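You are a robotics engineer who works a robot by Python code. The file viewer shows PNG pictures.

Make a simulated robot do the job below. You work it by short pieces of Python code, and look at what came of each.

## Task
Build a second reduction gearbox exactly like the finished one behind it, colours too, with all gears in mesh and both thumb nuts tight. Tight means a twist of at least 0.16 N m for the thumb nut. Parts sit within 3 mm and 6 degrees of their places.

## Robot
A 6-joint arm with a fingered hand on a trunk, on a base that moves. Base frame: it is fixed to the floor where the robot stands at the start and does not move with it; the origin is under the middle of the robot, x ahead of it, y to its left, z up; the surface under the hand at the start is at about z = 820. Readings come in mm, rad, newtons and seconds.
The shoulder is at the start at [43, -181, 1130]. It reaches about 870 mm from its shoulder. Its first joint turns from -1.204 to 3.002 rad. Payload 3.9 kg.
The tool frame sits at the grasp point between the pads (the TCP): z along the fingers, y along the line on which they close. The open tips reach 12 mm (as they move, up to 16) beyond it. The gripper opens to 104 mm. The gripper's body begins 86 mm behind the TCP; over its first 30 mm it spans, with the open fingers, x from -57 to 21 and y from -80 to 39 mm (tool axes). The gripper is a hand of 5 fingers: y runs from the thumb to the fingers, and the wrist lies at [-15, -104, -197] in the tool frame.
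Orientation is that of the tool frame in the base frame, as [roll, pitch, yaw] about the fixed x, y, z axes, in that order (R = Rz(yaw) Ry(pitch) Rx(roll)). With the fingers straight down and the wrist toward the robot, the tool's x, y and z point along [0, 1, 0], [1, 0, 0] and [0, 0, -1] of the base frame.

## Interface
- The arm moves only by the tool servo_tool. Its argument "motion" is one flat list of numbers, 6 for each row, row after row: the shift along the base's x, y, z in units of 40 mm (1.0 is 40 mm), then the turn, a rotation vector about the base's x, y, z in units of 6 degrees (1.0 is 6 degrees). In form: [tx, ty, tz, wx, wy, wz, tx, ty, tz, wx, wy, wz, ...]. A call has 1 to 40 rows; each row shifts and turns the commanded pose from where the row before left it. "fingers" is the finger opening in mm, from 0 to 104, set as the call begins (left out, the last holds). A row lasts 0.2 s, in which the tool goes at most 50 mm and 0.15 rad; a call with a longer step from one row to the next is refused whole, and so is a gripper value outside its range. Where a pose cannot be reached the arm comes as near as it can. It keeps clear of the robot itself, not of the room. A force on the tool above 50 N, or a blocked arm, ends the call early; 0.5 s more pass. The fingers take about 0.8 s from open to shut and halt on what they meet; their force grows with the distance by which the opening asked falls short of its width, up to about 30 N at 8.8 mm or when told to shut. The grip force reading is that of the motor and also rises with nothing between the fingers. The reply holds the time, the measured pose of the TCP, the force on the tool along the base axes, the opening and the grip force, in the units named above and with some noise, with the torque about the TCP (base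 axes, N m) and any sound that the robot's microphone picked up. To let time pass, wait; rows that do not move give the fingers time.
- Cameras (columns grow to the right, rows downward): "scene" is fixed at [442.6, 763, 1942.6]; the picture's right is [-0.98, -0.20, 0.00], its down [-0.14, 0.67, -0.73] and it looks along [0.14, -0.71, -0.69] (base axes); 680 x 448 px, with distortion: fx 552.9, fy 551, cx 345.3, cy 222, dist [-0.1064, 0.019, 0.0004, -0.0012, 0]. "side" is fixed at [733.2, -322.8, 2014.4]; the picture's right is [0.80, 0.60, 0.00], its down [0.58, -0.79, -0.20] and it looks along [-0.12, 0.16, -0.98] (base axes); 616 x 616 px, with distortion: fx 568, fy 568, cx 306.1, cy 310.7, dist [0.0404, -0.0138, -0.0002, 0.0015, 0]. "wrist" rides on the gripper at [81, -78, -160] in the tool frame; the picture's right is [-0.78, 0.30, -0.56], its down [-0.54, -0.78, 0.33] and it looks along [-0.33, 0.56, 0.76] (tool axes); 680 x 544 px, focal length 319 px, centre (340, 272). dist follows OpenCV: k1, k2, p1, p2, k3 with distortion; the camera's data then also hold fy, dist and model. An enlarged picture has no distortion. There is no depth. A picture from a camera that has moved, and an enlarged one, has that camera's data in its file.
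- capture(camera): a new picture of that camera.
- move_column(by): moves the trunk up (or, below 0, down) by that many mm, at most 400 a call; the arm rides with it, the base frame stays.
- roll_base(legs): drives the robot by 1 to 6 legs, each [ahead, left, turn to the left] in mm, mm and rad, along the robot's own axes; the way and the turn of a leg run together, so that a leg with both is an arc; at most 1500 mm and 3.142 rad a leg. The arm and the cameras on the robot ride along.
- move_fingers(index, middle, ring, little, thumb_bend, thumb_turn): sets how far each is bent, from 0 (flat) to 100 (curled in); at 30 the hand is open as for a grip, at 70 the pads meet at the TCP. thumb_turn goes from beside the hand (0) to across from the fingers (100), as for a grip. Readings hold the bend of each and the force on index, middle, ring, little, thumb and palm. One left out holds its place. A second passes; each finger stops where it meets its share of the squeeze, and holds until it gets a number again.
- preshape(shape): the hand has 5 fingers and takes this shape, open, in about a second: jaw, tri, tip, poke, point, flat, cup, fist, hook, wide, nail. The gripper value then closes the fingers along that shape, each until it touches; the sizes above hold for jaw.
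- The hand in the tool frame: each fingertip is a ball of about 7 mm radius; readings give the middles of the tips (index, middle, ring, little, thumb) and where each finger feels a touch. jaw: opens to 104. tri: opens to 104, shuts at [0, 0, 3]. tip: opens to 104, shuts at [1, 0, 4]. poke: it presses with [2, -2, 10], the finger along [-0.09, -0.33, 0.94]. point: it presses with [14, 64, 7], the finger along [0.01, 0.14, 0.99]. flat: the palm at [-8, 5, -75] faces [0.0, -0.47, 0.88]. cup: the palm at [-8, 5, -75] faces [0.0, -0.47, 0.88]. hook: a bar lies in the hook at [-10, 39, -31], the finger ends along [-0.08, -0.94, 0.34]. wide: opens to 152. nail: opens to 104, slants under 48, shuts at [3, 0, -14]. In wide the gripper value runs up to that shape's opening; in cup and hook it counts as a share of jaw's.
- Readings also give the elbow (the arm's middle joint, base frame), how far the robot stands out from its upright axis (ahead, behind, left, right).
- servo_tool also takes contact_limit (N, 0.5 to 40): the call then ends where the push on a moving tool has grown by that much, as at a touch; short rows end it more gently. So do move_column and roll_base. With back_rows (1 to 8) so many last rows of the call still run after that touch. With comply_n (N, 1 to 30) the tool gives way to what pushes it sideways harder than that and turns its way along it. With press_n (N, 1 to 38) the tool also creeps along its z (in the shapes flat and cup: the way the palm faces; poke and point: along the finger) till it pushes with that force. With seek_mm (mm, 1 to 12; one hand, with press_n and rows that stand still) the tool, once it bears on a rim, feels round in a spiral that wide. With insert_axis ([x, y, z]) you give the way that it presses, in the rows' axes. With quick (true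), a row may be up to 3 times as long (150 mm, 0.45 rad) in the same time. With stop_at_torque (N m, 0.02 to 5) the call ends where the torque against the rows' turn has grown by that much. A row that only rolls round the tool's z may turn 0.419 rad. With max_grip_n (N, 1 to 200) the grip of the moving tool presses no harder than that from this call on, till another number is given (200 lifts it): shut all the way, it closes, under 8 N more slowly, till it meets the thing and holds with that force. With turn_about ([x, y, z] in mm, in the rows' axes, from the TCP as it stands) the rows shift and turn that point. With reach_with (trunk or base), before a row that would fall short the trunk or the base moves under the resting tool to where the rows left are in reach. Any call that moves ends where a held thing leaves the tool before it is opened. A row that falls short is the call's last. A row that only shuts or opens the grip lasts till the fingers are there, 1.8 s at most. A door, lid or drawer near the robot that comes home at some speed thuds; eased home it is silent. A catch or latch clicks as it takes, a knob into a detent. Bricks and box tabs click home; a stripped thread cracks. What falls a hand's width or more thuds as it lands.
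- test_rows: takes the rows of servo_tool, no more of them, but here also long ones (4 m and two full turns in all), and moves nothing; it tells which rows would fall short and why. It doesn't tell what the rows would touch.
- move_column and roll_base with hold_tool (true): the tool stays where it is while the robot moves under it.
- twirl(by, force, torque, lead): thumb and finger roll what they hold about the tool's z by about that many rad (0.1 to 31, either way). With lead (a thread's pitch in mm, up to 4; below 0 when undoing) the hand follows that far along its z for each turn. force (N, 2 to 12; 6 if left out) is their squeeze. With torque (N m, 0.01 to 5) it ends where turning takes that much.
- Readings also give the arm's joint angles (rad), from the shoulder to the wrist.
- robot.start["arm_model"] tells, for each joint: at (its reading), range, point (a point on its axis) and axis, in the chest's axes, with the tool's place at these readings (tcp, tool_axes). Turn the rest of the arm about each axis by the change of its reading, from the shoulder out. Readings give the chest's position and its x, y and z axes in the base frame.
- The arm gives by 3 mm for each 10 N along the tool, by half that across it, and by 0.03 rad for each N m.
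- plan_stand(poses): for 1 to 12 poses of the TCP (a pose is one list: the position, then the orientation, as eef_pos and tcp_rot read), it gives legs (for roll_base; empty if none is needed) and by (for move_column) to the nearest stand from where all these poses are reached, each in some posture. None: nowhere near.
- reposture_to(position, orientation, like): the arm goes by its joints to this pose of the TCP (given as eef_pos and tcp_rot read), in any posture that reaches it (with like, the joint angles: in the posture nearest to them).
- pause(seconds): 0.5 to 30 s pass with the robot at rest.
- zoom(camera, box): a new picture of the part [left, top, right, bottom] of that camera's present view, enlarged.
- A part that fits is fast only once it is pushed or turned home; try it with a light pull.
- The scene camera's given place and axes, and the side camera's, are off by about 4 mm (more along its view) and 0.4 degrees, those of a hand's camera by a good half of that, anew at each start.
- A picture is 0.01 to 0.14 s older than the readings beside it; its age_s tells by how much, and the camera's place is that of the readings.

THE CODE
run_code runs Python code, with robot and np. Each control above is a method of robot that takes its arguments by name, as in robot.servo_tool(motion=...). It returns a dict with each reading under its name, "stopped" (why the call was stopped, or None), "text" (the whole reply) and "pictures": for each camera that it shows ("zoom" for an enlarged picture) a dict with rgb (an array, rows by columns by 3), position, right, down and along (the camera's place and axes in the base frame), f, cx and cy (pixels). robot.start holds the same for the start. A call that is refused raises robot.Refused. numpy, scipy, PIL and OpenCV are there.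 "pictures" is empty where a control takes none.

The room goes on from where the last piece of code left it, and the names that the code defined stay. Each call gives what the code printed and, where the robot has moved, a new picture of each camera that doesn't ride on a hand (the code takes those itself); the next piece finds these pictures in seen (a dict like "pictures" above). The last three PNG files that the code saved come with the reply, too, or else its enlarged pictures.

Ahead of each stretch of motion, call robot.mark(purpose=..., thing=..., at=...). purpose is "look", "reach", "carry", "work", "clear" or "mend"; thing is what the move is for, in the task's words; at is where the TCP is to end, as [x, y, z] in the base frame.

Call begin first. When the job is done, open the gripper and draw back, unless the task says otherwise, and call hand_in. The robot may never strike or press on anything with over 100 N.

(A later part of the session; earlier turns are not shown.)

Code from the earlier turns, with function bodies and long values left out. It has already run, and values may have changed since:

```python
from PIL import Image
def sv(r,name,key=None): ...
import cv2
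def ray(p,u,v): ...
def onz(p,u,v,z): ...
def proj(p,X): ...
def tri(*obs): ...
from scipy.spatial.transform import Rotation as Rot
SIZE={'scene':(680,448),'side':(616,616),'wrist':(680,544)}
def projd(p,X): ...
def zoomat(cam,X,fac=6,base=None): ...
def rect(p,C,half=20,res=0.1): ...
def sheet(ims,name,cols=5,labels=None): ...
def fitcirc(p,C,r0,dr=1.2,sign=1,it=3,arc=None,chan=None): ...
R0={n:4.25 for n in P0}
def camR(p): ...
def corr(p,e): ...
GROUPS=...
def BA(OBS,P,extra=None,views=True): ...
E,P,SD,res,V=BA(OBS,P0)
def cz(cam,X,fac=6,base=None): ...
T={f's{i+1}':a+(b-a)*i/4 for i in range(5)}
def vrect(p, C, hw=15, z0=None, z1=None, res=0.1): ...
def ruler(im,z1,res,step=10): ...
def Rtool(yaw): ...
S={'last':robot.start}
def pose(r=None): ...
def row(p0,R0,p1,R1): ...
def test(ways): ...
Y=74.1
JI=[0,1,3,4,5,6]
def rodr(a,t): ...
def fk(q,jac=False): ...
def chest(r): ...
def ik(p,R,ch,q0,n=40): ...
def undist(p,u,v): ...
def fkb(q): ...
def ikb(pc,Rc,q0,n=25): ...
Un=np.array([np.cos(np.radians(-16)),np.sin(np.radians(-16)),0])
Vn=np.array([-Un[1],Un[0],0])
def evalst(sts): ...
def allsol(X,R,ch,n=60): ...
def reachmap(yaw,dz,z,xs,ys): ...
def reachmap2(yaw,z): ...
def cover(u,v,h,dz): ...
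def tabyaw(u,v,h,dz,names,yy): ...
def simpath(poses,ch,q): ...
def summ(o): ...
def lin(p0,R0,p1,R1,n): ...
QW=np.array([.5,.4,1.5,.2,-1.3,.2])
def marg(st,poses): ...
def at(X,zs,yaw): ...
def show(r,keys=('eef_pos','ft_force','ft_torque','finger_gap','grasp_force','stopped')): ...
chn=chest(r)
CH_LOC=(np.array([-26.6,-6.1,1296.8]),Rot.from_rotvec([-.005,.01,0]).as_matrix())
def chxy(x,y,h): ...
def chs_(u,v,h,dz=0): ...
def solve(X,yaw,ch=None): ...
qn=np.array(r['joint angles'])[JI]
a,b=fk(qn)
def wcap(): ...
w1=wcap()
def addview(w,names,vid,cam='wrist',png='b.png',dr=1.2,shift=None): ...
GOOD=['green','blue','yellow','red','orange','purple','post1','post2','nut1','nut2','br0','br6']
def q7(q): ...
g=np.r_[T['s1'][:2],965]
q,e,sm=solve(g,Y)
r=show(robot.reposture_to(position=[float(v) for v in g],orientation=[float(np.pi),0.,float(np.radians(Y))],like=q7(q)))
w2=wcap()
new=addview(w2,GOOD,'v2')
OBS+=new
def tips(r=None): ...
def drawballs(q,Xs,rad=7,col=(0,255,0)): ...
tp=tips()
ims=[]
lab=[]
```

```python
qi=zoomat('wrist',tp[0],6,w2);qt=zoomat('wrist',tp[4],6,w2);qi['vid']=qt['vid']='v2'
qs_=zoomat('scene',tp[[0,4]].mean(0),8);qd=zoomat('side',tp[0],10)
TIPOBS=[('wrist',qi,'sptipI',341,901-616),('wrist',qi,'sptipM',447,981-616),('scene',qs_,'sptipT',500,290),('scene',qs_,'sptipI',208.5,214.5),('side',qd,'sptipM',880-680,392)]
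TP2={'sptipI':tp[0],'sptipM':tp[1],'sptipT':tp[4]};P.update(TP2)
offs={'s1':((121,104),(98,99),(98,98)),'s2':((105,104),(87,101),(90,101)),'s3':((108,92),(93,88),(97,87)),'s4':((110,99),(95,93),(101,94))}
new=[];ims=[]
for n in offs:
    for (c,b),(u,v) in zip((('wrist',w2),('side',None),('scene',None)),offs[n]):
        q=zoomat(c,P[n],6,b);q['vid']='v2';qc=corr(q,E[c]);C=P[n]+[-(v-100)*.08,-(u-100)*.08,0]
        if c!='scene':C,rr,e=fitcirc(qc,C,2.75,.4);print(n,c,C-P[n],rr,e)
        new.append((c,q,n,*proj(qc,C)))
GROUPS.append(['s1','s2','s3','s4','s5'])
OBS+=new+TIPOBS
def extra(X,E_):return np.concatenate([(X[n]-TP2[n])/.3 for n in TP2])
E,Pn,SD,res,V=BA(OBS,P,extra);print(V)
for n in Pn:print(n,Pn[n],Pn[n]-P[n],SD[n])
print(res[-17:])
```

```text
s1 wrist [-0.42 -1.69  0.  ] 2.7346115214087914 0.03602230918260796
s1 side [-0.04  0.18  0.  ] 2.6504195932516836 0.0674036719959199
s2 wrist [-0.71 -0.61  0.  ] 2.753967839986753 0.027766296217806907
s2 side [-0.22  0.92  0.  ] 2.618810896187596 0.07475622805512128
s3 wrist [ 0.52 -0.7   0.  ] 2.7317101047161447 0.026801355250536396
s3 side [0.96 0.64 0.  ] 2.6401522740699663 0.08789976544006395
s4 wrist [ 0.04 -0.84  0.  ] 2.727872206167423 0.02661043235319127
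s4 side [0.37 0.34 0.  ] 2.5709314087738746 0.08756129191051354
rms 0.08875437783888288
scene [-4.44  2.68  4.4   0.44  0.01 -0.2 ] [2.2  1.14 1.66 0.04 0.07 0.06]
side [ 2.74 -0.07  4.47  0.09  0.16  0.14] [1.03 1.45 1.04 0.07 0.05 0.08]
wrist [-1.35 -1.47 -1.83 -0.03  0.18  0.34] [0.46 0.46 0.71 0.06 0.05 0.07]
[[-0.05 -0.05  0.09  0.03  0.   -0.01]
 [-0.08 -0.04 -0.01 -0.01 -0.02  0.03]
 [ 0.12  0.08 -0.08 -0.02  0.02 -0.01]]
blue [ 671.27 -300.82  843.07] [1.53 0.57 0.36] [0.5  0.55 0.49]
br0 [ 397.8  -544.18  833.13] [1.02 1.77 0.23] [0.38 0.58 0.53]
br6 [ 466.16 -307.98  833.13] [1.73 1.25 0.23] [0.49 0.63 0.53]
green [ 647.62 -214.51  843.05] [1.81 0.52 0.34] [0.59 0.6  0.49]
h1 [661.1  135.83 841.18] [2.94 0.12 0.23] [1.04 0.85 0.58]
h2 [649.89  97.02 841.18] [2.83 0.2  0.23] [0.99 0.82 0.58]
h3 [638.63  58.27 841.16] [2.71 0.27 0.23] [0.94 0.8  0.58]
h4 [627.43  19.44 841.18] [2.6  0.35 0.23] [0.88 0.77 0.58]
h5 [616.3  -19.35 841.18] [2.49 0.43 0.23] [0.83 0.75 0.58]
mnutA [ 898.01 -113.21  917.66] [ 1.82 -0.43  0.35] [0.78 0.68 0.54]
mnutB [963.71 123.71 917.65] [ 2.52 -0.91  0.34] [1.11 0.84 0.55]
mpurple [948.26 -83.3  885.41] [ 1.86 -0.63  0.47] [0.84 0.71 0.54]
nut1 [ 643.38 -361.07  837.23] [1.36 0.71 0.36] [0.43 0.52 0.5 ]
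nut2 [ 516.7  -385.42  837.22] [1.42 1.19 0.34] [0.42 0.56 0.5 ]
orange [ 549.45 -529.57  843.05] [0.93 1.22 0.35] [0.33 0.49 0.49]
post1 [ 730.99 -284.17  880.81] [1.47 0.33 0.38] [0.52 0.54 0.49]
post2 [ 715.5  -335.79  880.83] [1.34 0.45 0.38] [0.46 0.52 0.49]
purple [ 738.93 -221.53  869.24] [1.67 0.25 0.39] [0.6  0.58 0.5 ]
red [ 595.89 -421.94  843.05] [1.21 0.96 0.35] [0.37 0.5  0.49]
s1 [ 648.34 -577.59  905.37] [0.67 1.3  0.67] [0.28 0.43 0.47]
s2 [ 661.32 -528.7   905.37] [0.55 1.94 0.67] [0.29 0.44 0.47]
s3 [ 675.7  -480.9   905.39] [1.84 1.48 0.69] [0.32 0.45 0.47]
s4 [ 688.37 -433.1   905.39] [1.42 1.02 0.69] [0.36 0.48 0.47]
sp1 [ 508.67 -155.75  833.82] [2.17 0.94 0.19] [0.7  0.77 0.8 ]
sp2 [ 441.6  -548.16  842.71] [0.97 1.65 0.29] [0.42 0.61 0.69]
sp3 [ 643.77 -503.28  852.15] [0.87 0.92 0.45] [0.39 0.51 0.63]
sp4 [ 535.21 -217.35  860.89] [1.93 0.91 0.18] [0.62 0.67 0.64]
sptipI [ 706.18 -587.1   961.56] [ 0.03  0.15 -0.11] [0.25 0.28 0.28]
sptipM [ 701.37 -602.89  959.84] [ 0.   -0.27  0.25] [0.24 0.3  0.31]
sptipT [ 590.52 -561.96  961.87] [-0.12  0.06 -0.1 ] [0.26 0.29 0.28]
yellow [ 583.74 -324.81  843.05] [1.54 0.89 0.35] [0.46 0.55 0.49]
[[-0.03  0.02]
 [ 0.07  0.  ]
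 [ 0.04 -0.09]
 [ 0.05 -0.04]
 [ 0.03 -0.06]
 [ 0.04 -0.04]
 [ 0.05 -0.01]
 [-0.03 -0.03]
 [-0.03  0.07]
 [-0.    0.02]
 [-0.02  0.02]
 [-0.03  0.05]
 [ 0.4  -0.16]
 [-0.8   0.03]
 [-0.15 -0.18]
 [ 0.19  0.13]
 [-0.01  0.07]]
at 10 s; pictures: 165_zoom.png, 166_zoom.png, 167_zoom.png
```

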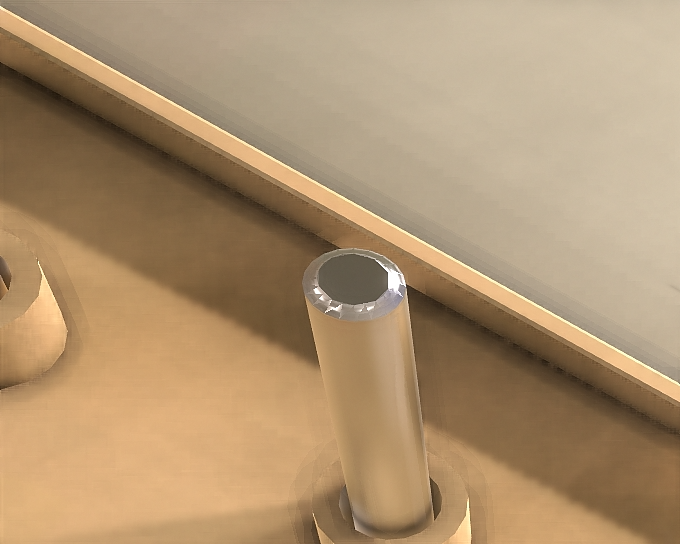

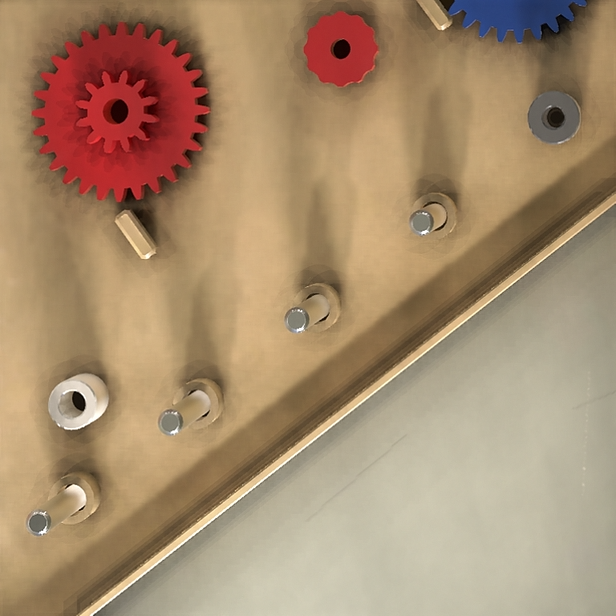

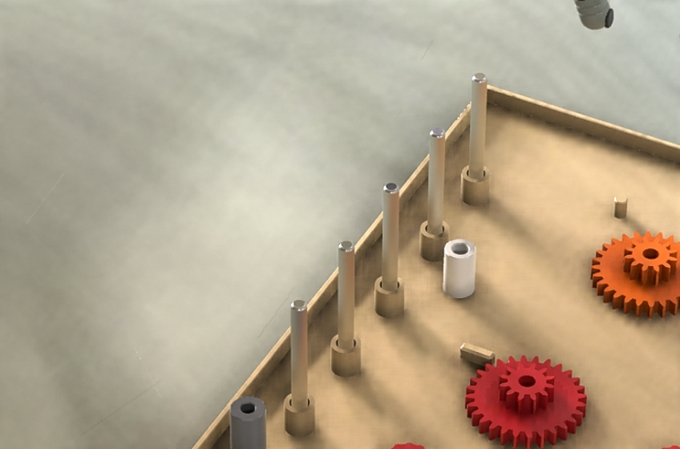

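```python
P.update(Pn)
S['cmd']=(np.r_[T['s1'][:2],965.],Rtool(Y))
def blend(pts,rad):
    pts=[np.array(p,float) for p in pts];out=[pts[0]]
    for i in range(1,len(pts)-1):
        a,b,c=pts[i-1],pts[i],pts[i+1];la,lc=np.linalg.norm(b-a),np.linalg.norm(c-b)
        ra=rad[i-1] if np.ndim(rad) else rad
        ka=min(ra,la*(.5 if i>1 else .95));kc=min(ra,lc*(.5 if i<len(pts)-2 else .95))
        p0=b+(a-b)/max(la,1e-9)*ka;p2=b+(c-b)/max(lc,1e-9)*kc
        for t in np.linspace(0,1,16):out.append((1-t)**2*p0+2*t*(1-t)*b+t*t*p2)
    out.append(pts[-1]);return np.array(out)
def plan(pts,R1=None,v=190,acc=350,rad=35,turn=(0,1),w=.55,start=None):
    p0,R0_=start or S['cmd'];R1=R0_ if R1 is None else (Rtool(R1) if np.isscalar(R1) else R1)
    C=blend([p0]+list(pts),rad);s=np.r_[0,np.cumsum(np.linalg.norm(np.diff(C,axis=0),axis=1))];L=max(s[-1],1e-6)
    ang=(R1*R0_.inv()).magnitude()
    Tt=L/v+v/acc if L>v*v/acc else 2*np.sqrt(L/acc);ta=min(v/acc,Tt/2)/Tt
    n=max(1,int(np.ceil(max(Tt,1.8*ang/w/(turn[1]-turn[0]))/.2)));out=[]
    for k in range(1,n+1):
        t=k/n;vm=1/(1-ta);f=vm*t*t/(2*ta) if t<ta else (1-vm*(1-t)**2/(2*ta) if t>1-ta else vm*(t-ta/2))
        g=np.clip((f-turn[0])/(turn[1]-turn[0]),0,1)
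        out.append((np.array([np.interp(f*L,s,C[:,j]) for j in range(3)]),Rot.from_rotvec(g*(R1*R0_.inv()).as_rotvec())*R0_))
    return out
def rows_of(path,start=None):
    p,R=start or S['cmd'];rows=[]
    for a,b in path:rows.append(row(p,R,a,b));p,R=a,b
    return [float(v) for v in np.ravel(rows)]
def run(path,hold=0,quiet=False,**kw):
    m=rows_of(path)+[0.]*6*hold
    r=robot.servo_tool(motion=m,**kw);S['last']=r
    S['cmd']=path[-1] if path else S['cmd']
    p,R=pose(r)
    if not quiet:print('pos',p,'err',p-S['cmd'][0],np.degrees((R*S['cmd'][1].inv()).as_rotvec()),'F',r['ft_force'],'T',r['ft_torque'],'gap',r['finger_gap'],'grip',r['grasp_force'],'stop',r['stopped'])
    if r['stopped'] or 'short' in r['text']:print(r['text'])
    return r
def chk(path):
    o=simpath(path,chest(S['last']),np.array(S['last']['joint angles'])[JI]);print(summ(o));return max(a[1] for a in o)<5e-3
def toolxy(yaw,x,y):return Rtool(yaw).apply([x,y,0])
g=np.r_[P['s1'][:2],891.5]-toolxy(Y,-.3,1.5)
robot.mark(purpose='reach',thing='first shaft',at=[float(v) for v in g])
r=run(plan([g+[0,0,40],g],v=80),fingers=36);print(r['fingertips'])
w=wcap();tp=tips();ims=[drawballs(cz('wrist',g,4,w),tp),drawballs(cz('scene',g,8),tp)];sheet(ims,'a.png',2)
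```

```text
pos [ 648.1 -578.   892.2] err [ 1.12 -1.11  0.7 ] [-0.08 -0.07  0.04] F [0.6, -0.3, 0.8] T [0.01, -0.01, 0.02] gap 34.6 grip 0.1 stop None
[[9.1, 23.1, 3.7], [-8.7, 23.7, 2.8], [-25.1, -7.0, -56.4], [-35.6, -8.7, -61.2], [-0.4, -22.9, 2.0]]
at 12 s; pictures: scene, side, a.png
```

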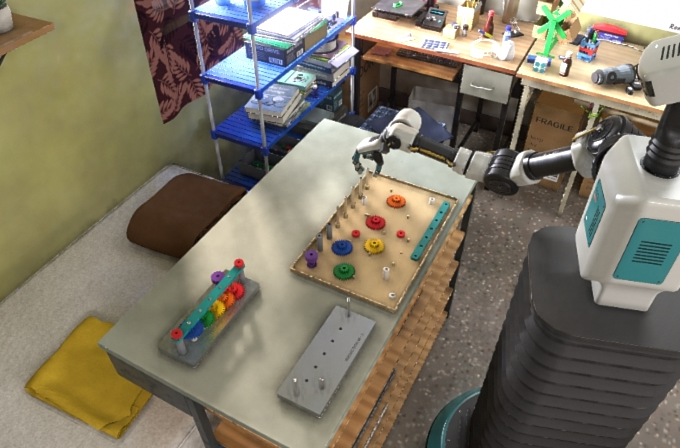

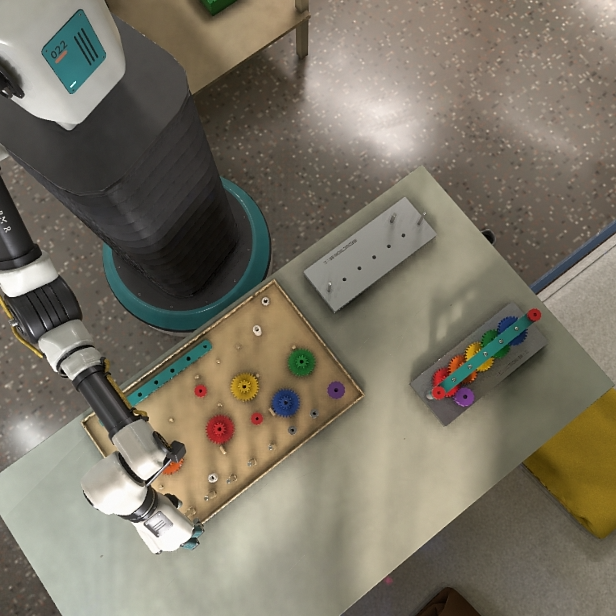

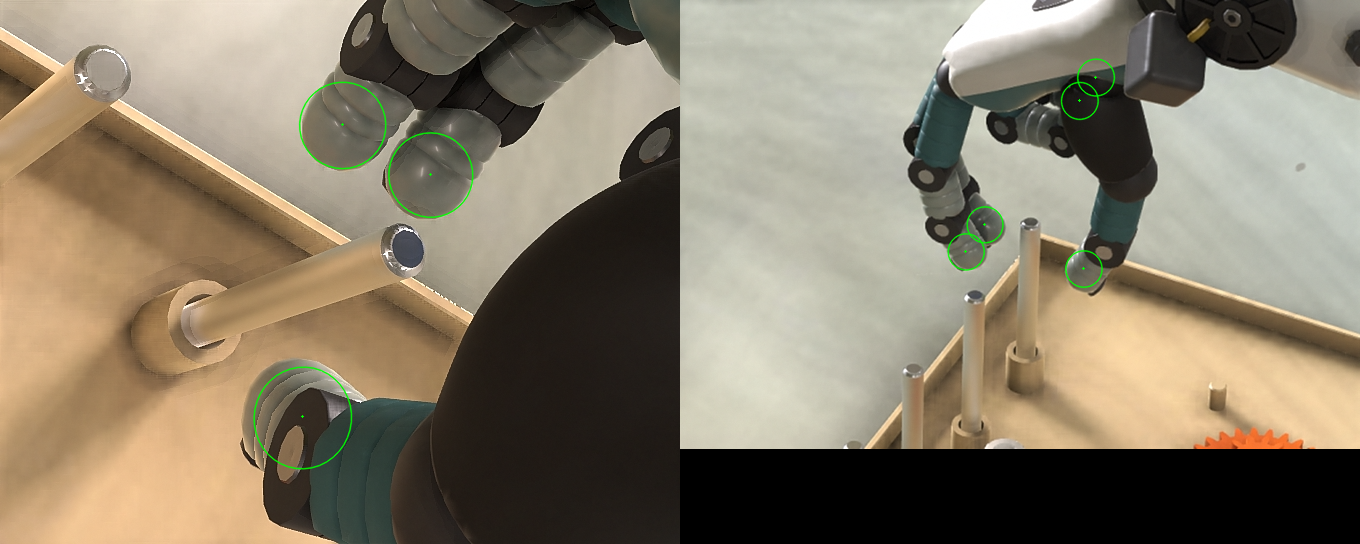

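```python
p,R=pose();want=np.r_[P['s1'][:2],891.5]-toolxy(Y,0.1,2.0);d=want-p;print(d)
r=run([(S['cmd'][0]+d,S['cmd'][1])],hold=1,fingers=20)
print(r['fingertips'])
r=run([],hold=6,fingers=0,max_grip_n=15);print(r['text'])
w=wcap();tp=tips();ims=[drawballs(cz('wrist',g,4,w),tp),drawballs(cz('scene',g-[0,0,15],8),tp)];sheet(ims,'a.png',2)
```

```text
[-1.71  0.86 -0.7 ]
pos [ 645.1 -576.   890.1] err [-0.18  0.03 -0.7 ] [-0.08 -0.07  0.04] F [0.1, -0.2, 0.5] T [0.03, -0.01, -0.02] gap 24.3 grip 3.3 stop None
[[7.6, 17.9, 4.1], [-9.1, 18.0, 3.3], [-24.9, -7.1, -54.9], [-35.6, -8.7, -61.2], [-0.5, -19.2, 4.0]]
pos [ 644.7 -575.9  889.7] err [-0.58  0.13 -1.1 ] [-0.05  0.05  0.04] F [-1.1, -0.3, 0.3] T [-0.03, 0.02, 0.0] gap 0.0 grip 14.5 stop None
clock: 14.8
eef_pos: [644.7, -575.9, 889.7]
tcp_rot: [-3.141, 0.001, 1.294]
ft_force: [-1.1, -0.3, 0.3]
mean force: [-0.73, 0.14, -0.08]
ft_torque: [-0.03, 0.02, 0.0]
finger_gap: 0.0
grasp_force: 14.5
shape: tri
bend: [71.0, 72.0, 100.0, 100.0, 74.0, 100.0]
finger forces: [1.4, 0.0, 0.0, 0.0, 10.6, 0.0]
fingertips: [[7.8, 1.6, 2.8], [-9.3, 1.4, 2.2], [-25.3, -7.4, -64.1], [-37.3, -6.6, -68.7], [-0.1, -1.6, 0.8]]
touch: [[3.5, 10.5, -11.9], -, -, -, [0.0, 1.5, 2.7]]
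joint angles: [0.606, 0.492, 0.0, 1.073, 0.372, -1.068, 0.051]
elbow: [263.7, -417.2, 1070.3]
joints allow a turn about the tool's z of: [1.222, -0.698]
trunk travel left (down, up): [-399.0, 58.0]
robot x, y, heading: [55.3, -81.5, 0.003]
stands out: [628.0, 325.0, 289.0, 563.0]
chest position: [34.7, -84.9, 1296.6]
chest axes: [[0.9999, 0.0, -0.0109], [0.0, 1.0, 0.0035], [0.0109, -0.0035, 0.9999]]
at 15 s; pictures: scene, side, a.png
```

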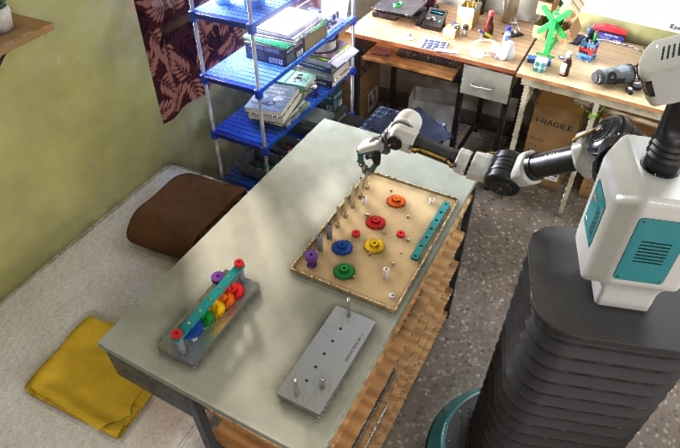

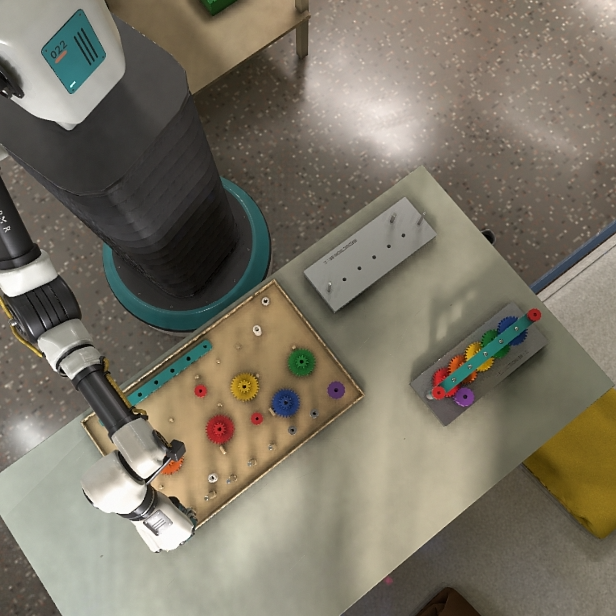

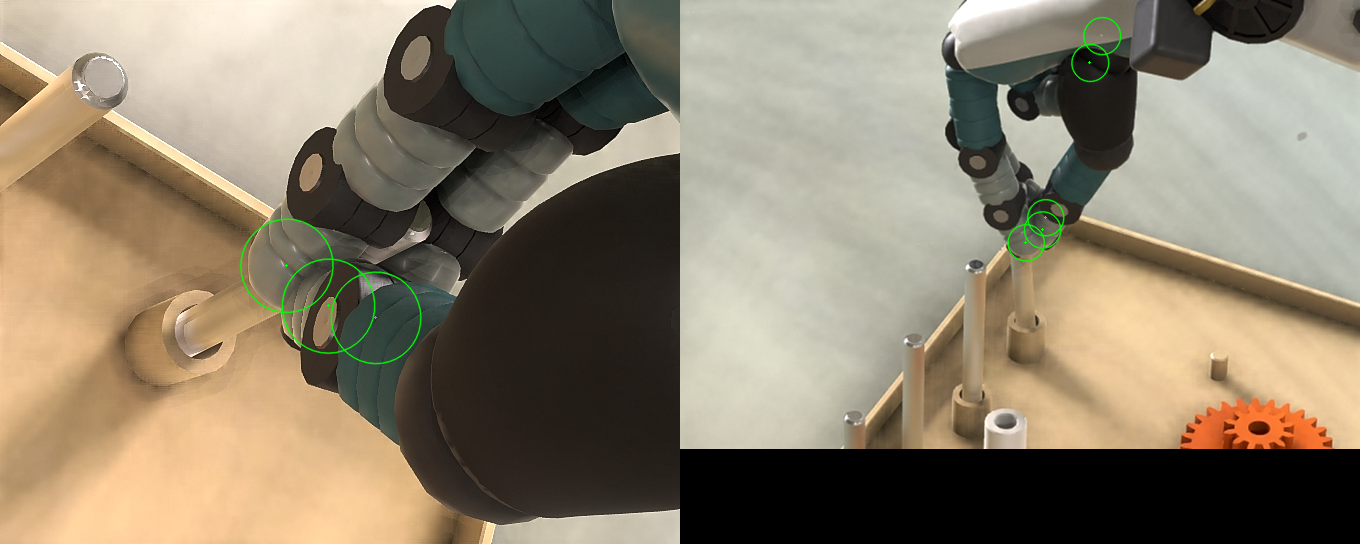

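```python
a=cz('wrist',g-[0,0,0],7,w);b=cz('scene',g-[0,0,28],11);c=cz('side',g-[0,0,28],10)
def drawline(q,im,A,B,col=(255,255,0)):
    uv=proj(q,np.array([A,B]));cv2.line(im,tuple((uv[0]*16).astype(int)),tuple((uv[1]*16).astype(int)),col,1,cv2.LINE_AA,4);return im
ims=[drawline(q,np.ascontiguousarray(q['rgb']).copy(),np.r_[P['s1'][:2],825],P['s1']) for q in(a,b,c)]
sheet(ims,'a.png',2)
print(robot.start['text'][:200])
```

```text
clock: 0.0
eef_pos: [304.8, -581.7, 1240.9]
tcp_rot: [-3.141, -0.002, 1.57]
ft_force: [0.2, 0.4, -0.2]
ft_torque: [-0.06, -0.02, -0.01]
finger_gap: 103.7
grasp_force: 0.0
shape: jaw
bend: [30.0, 30.0,
at 15 s; pictures: a.png
```

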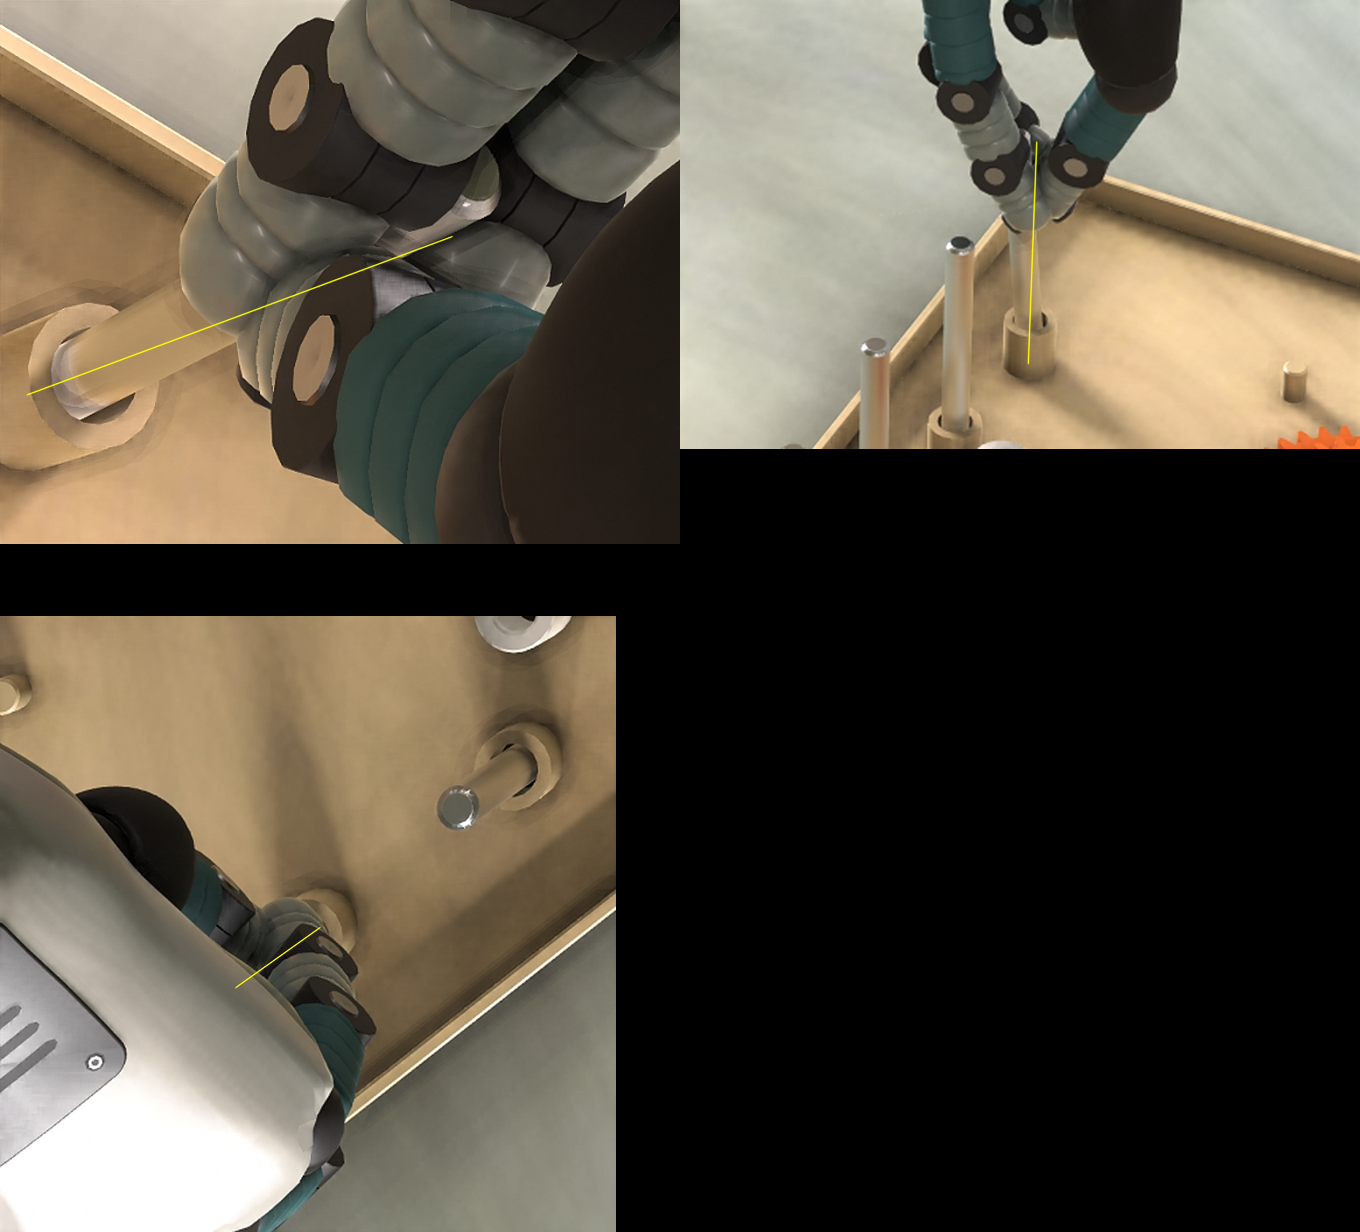

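```python
g=np.r_[P['s1'][:2],922.]
robot.mark(purpose='mend',thing='first shaft',at=[float(v) for v in g])
c0=S['cmd'];r=run([c0]*3+plan([g],v=70),fingers=36)
r=show(robot.preshape(shape='tip'));print(r['text'])
w=wcap();tp=tips();ims=[drawballs(cz('wrist',g,2,w),tp),drawballs(cz('scene',g-[0,0,5],6),tp)];sheet(ims,'a.png',2)
```

```text
pos [ 650.5 -578.5  921.8] err [ 2.16 -0.91 -0.2 ] [-0.08 -0.07  0.04] F [0.1, 0.1, 0.4] T [0.0, 0.03, 0.02] gap 35.2 grip 0.1 stop None
eef_pos: [650.5, -578.6, 921.7] | ft_force: [-0.1, 0.3, -0.2] | ft_torque: [-0.01, -0.02, -0.01] | finger_gap: 92.7 | grasp_force: 0.1 | stopped: None | rpy [179.91   0.06  74.14]
clock: 18.4
eef_pos: [650.5, -578.6, 921.7]
tcp_rot: [3.14, 0.001, 1.294]
ft_force: [-0.1, 0.3, -0.2]
ft_torque: [-0.01, -0.02, -0.01]
finger_gap: 92.7
grasp_force: 0.1
shape: tip
bend: [31.0, 90.0, 95.0, 96.0, 34.0, 98.0]
finger forces: [0.1, 0.0, 0.0, 0.1, 0.0, 0.0]
fingertips: [[-0.1, 58.0, 1.4], [-9.5, -4.3, -43.5], [-25.2, -6.7, -55.2], [-36.4, -8.1, -61.6], [-0.2, -57.7, 0.9]]
joint angles: [0.632, 0.508, 0.0, 1.124, 0.377, -1.141, 0.063]
elbow: [264.2, -421.1, 1081.4]
trunk travel left (down, up): [-399.0, 58.0]
robot x, y, heading: [55.3, -81.5, 0.003]
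stands out: [656.0, 325.0, 289.0, 564.0]
chest position: [35.0, -84.9, 1296.7]
chest axes: [[0.9999, 0.0, -0.0112], [0.0, 1.0, 0.0035], [0.0112, -0.0035, 0.9999]]
at 19 s; pictures: scene, side, a.png
```

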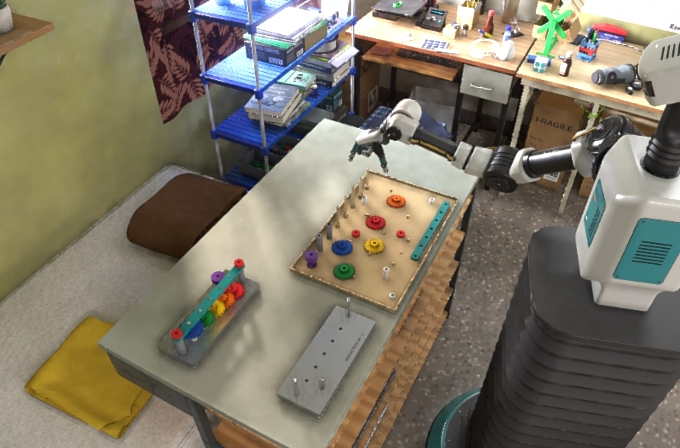

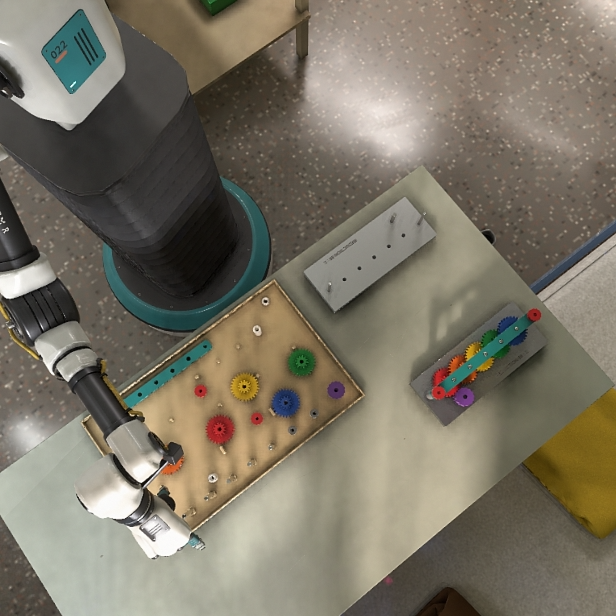

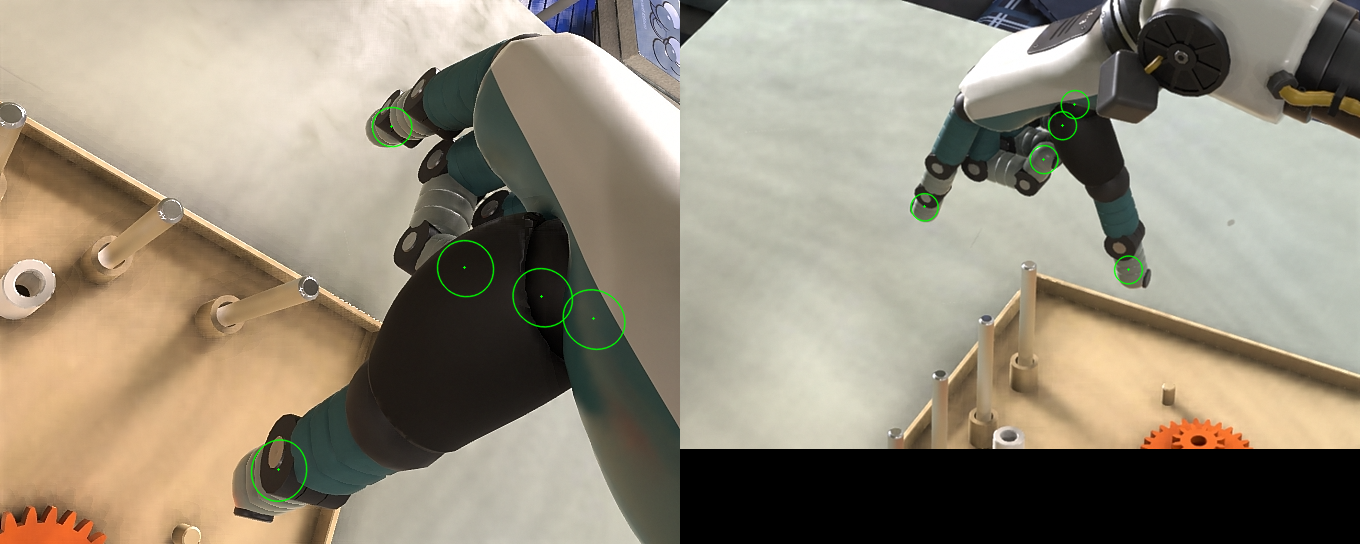

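```python
def findtop(w,X,r,cam='wrist',sign=1,rng_=5,dr=.6,chan=None,ring=1.0):
    q=cz(cam,X,6,w);C=np.array(X,float);res=.1;n=int(rng_/res)
    im=rect(q,C,rng_+r+2,res).astype(np.float32);im=im.sum(2) if chan is None else im@np.array(chan,np.float32)
    m=int((r+1.5)/res);k=np.hypot(*np.mgrid[-m:m+1,-m:m+1])*res
    o=(k>r+.1)&(k<r+ring);i_=(k<r-.1)&(k>r-ring);K=(o/o.sum()-i_/i_.sum())
    s=cv2.filter2D(im,-1,K);s=s*sign if sign else abs(s);c=s.shape[0]//2;s=s[c-n:c+n,c-n:c+n];i,j=np.unravel_index(s.argmax(),s.shape)
    C[0]-=(i-n+.5)*res;C[1]-=(j-n+.5)*res
    C,rr,e=fitcirc(q,C,r,dr,sign,chan=chan);im=rect(q,C,r+6,(r+6)/100);cv2.circle(im,(100,100),int(round(rr*100/(r+6))),(0,255,0),1)
    return C,rr,e,im
C,rr,e,im=findtop(w,P['s1'],2.75);print(C,C-P['s1'],rr,e)
C2,rr,e,im2=findtop(w,np.r_[P['s1'][:2],841.1],7.7,sign=0,rng_=2,dr=.8);print(C2,rr,e)
sheet([im,im2],'a.png')
```

```text
[ 647.36 -575.94  905.37] [-0.99  1.65  0.  ] 2.7138700558775204 0.01955903695989525
[ 647.93 -576.09  841.1 ] 7.572975660320339 0.04577473496213624
at 21 s; pictures: a.png
```

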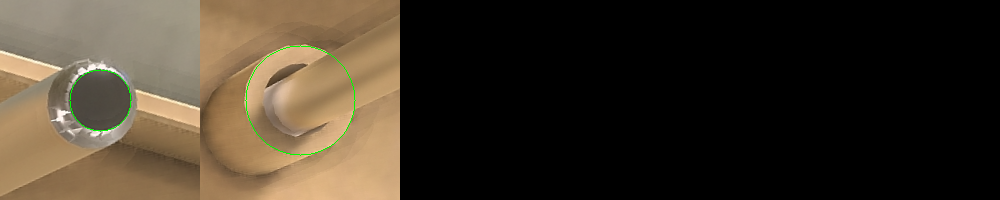

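```python
P['s1']=C
g=np.r_[C[:2],897.5]
robot.mark(purpose='reach',thing='first shaft',at=[float(v) for v in g])
r=run(plan([g],v=50),hold=3,fingers=22);print(r['fingertips'],r['joint angles'])
p,R=pose();print('shaft in tool',R.inv().apply(C-p))
w=wcap();tp=tips();ims=[drawballs(cz('wrist',g,5,w),tp),drawballs(cz('scene',g-[0,0,5],10),tp)];sheet(ims,'a.png',2)
```

```text
pos [ 646.  -576.1  898.5] err [-1.36 -0.16  1.  ] [-0.08 -0.07  0.04] F [-0.2, 0.8, -0.4] T [-0.02, 0.0, 0.03] gap 23.1 grip 0.0 stop None
[[0.2, 16.9, 3.5], [-8.8, -2.2, -46.5], [-25.2, -6.7, -55.2], [-36.4, -8.1, -61.6], [-0.1, -18.3, 3.1]] [0.611, 0.494, 0.0, 1.086, 0.372, -1.084, 0.054]
shaft in tool [ 0.52  1.27 -6.87]
at 23 s; pictures: scene, side, a.png
```

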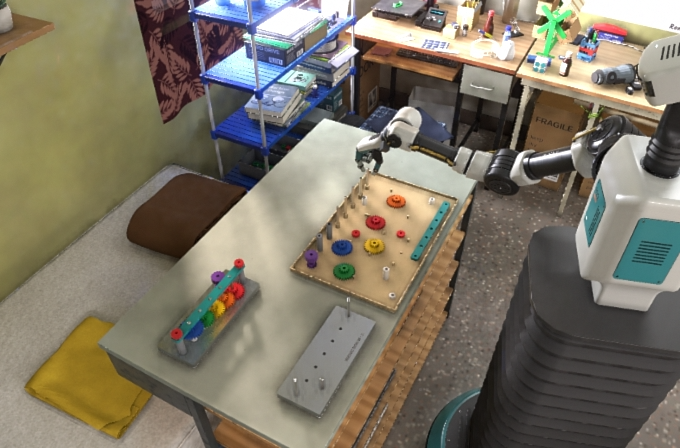

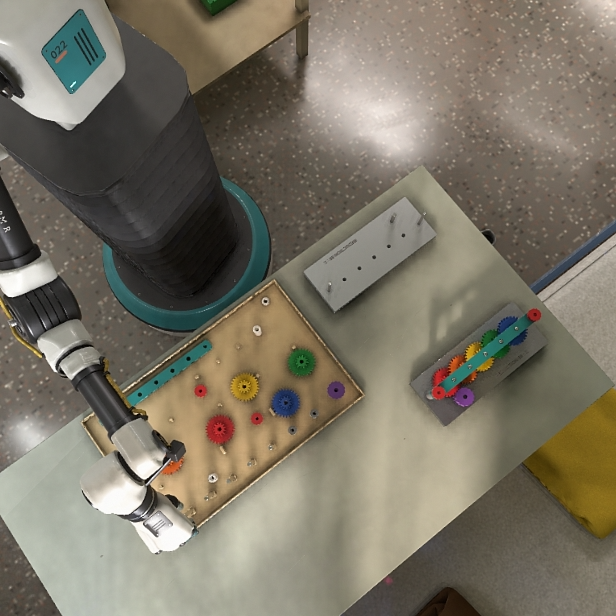

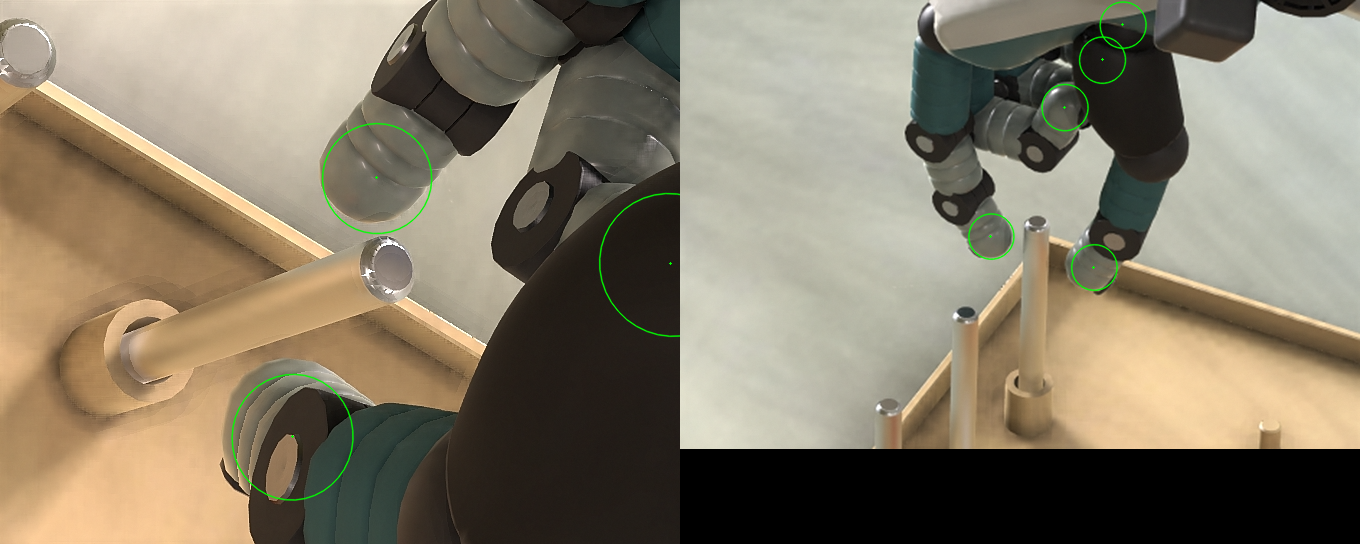

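```python
p,R=pose();d=np.r_[C[:2],897.5]-p
r=run([(S['cmd'][0]+d*.8,S['cmd'][1])],hold=2);print(r['joint angles'])
p,R=pose();e=R.inv().apply(C-p);print('shaft in tool',e)
if np.hypot(*e[:2])<1.0:
    r=run([],hold=4,fingers=0,max_grip_n=12);print(r['text'])
w=wcap();tp=tips();ims=[drawballs(cz('wrist',g,5,w),tp),drawballs(cz('scene',g-[0,0,20],10),tp)];sheet(ims,'a.png',2)
```

```text
pos [ 648.6 -576.2  895.4] err [ 0.16 -0.39 -1.3 ] [-0.08 -0.07  0.04] F [-0.5, 0.4, 0.0] T [-0.02, 0.02, 0.0] gap 21.8 grip 0.0 stop None
[0.614, 0.49, 0.0, 1.075, 0.368, -1.079, 0.052]
shaft in tool [-0.1  -1.25 -9.97]
at 24 s; pictures: scene, side, a.png
```

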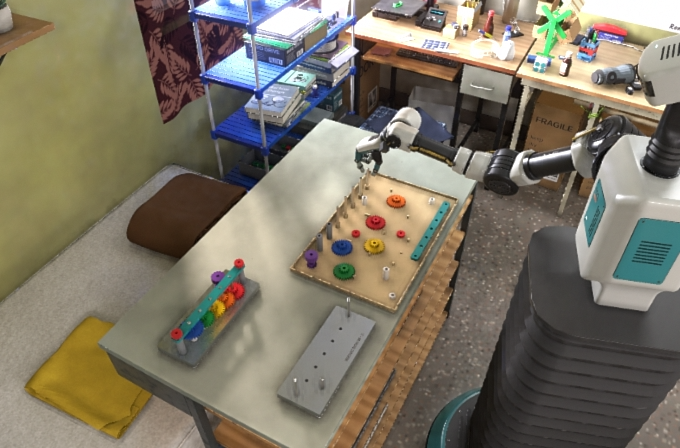

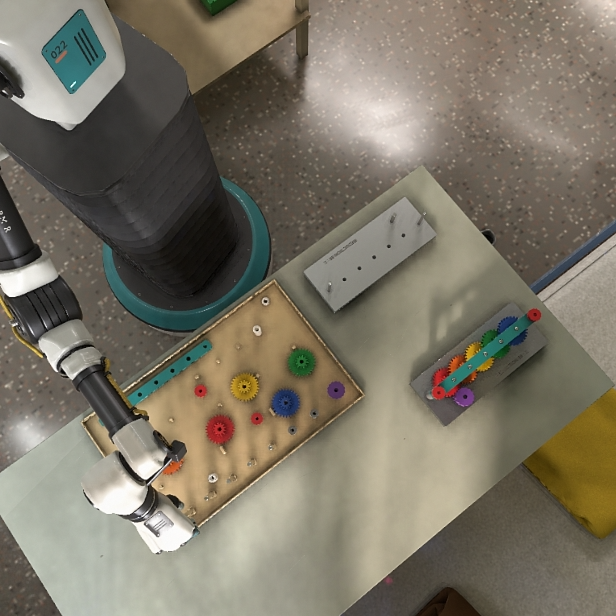

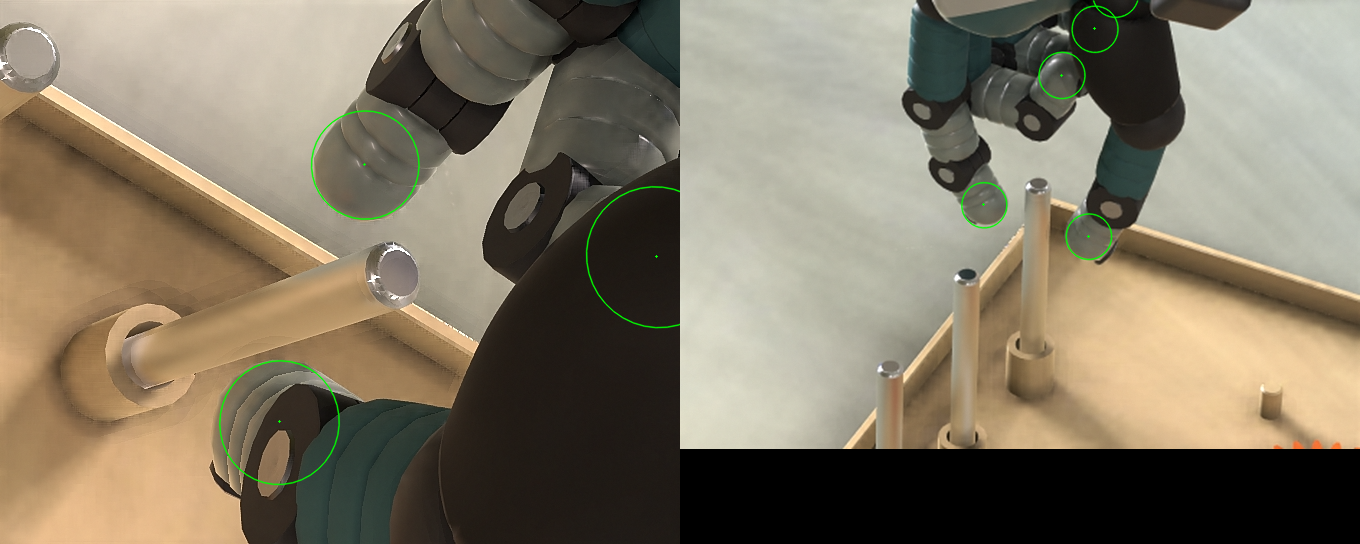

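```python
for i in range(3):
    r=run([],hold=1)
    w=wcap();print(w['position'],findtop(w,P['s1'],2.75)[0])
r=show(robot.pause(seconds=.5));print(r['text'])
```

```text
pos [ 648.6 -576.2  895.4] err [ 0.16 -0.39 -1.3 ] [-0.08 -0.07  0.04] F [-0.4, 0.1, -0.3] T [0.03, -0.01, 0.03] gap 21.8 grip 0.1 stop None
[ 594.  -477.6 1056.9] [ 647.16 -577.91  905.37]
pos [ 648.6 -576.2  895.3] err [ 0.16 -0.39 -1.4 ] [-0.08 -0.07  0.04] F [0.0, -0.2, 0.0] T [-0.04, 0.01, -0.01] gap 21.8 grip 0.1 stop None
[ 594.  -477.6 1056.8] [ 647.12 -577.86  905.37]
pos [ 648.6 -576.2  895.4] err [ 0.16 -0.39 -1.3 ] [-0.08 -0.07  0.04] F [0.0, 0.0, 0.3] T [-0.01, 0.0, 0.01] gap 21.8 grip 0.0 stop None
[ 594.  -477.6 1056.9] [ 647.15 -577.87  905.37]
eef_pos: [648.6, -576.3, 895.4] | ft_force: [0.1, 0.5, 0.3] | ft_torque: [0.0, -0.01, 0.0] | finger_gap: 21.8 | grasp_force: 0.0 | stopped: None | rpy [179.91   0.06  74.14]
clock: 25.3
eef_pos: [648.6, -576.3, 895.4]
tcp_rot: [3.14, 0.001, 1.294]
ft_force: [0.1, 0.5, 0.3]
mean force: [-0.1, 0.1, 0.15]
ft_torque: [0.0, -0.01, 0.0]
finger_gap: 21.8
grasp_force: 0.0
shape: tip
bend: [62.0, 93.0, 95.0, 96.0, 62.0, 100.0]
finger forces: [0.0, 0.0, 0.0, 0.0, 0.1, 0.0]
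fingertips: [[0.2, 16.9, 3.5], [-9.1, -3.5, -47.2], [-25.2, -6.7, -55.2], [-36.4, -8.1, -61.6], [0.1, -19.0, 2.9]]
joint angles: [0.614, 0.49, 0.0, 1.075, 0.368, -1.079, 0.052]
elbow: [261.5, -417.3, 1074.6]
trunk travel left (down, up): [-399.0, 58.0]
robot x, y, heading: [55.3, -81.5, 0.003]
stands out: [634.0, 325.0, 289.0, 562.0]
chest position: [35.0, -84.9, 1296.7]
chest axes: [[0.9999, 0.0, -0.0112], [0.0, 1.0, 0.0035], [0.0112, -0.0035, 0.9999]]
at 25 s; pictures: scene, side, 202_zoom.png, 205_zoom.png, 208_zoom.png
```

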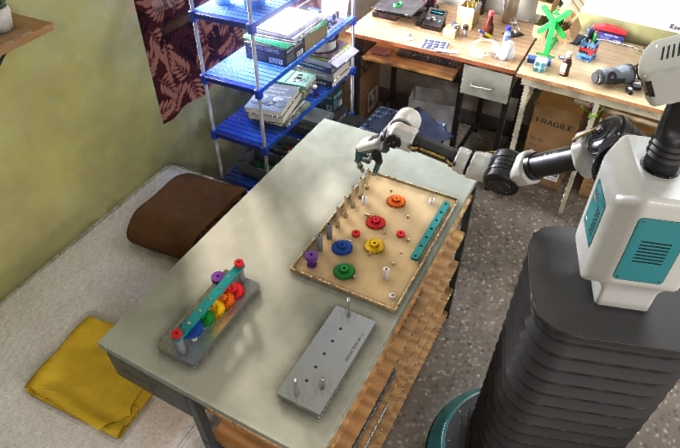

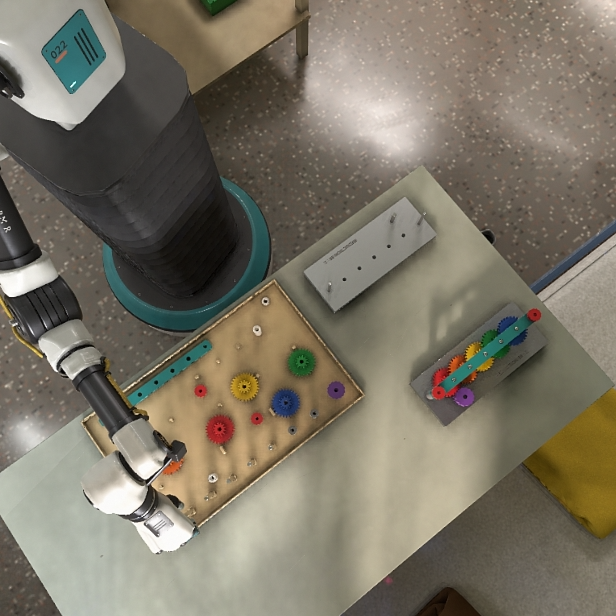

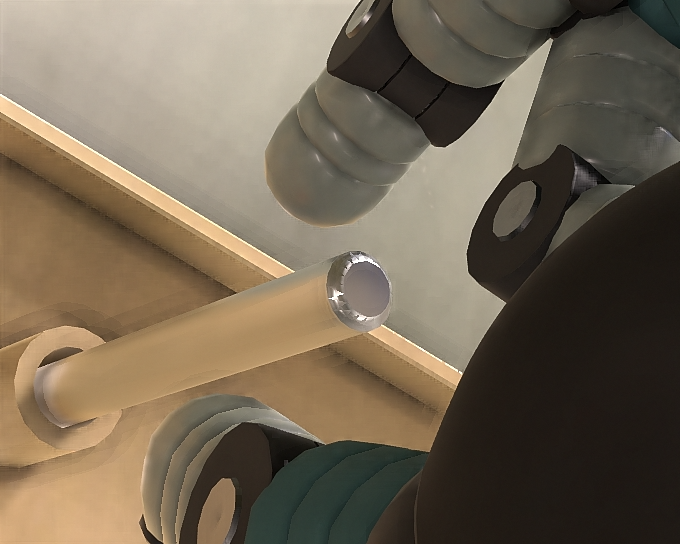

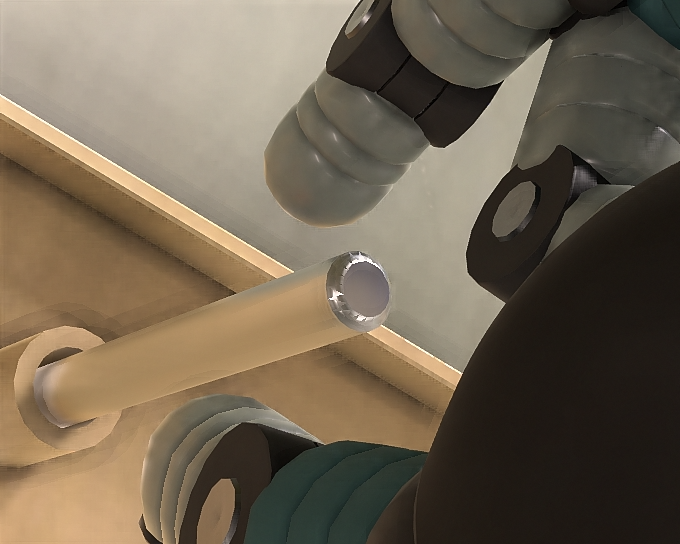

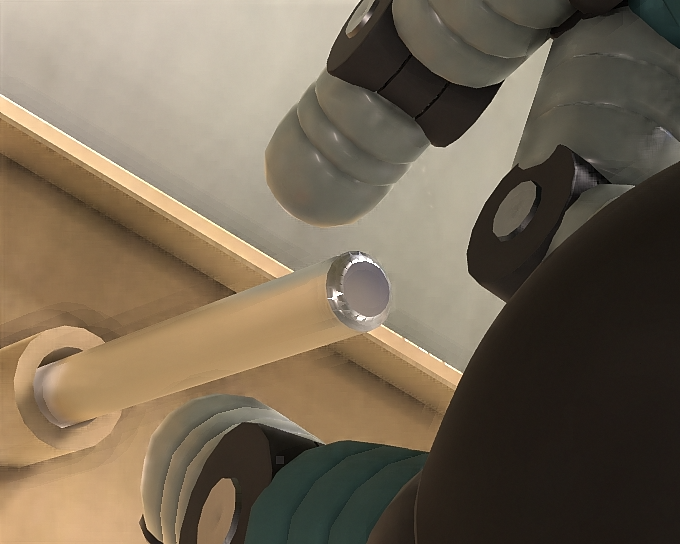

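```python
ims=[]
for n in('s1','s2','s3'):
    C_,rr,e,im=findtop(w,P[n],2.75);ims.append(im);print(n,C_,C_-P[n],rr,e)
    C2,rr,e,im=findtop(w,np.r_[C_[:2],841.1],7.6,sign=0,rng_=2,dr=.8);ims.append(im);print('  holder',C2,rr,e)
C_,rr,e,im=findtop(w,P['orange'],4.25);ims.append(im);print('orange',C_-P['orange'],rr,e)
for c in('side','scene'):
    ims.append(rect(cz(c,P['s1']),P['s1'],8,.08))
sheet(ims,'a.png',5)
```

```text
s1 [ 647.12 -577.91  905.37] [-0.23 -1.98  0.  ] 2.738057677328514 0.020769244653808805
  holder [ 647.52 -577.88  841.1 ] 7.601327815189955 0.05900935979356703
s2 [ 661.12 -527.49  905.37] [-0.2   1.21  0.  ] 2.731283222554868 0.22635841900578724
  holder [ 660.61 -528.7   841.1 ] 7.587832091335685 0.0458494235455138
s3 [ 675.2  -480.6   905.39] [-0.5  0.3  0. ] 2.7416852162744267 0.020625023132908815
  holder [ 676.8  -478.41  841.1 ] 7.298824376188969 0.23910943000477491
orange [-1.26  0.28  0.  ] 4.276074870947176 0.018687161916111528
at 25 s; pictures: a.png
```

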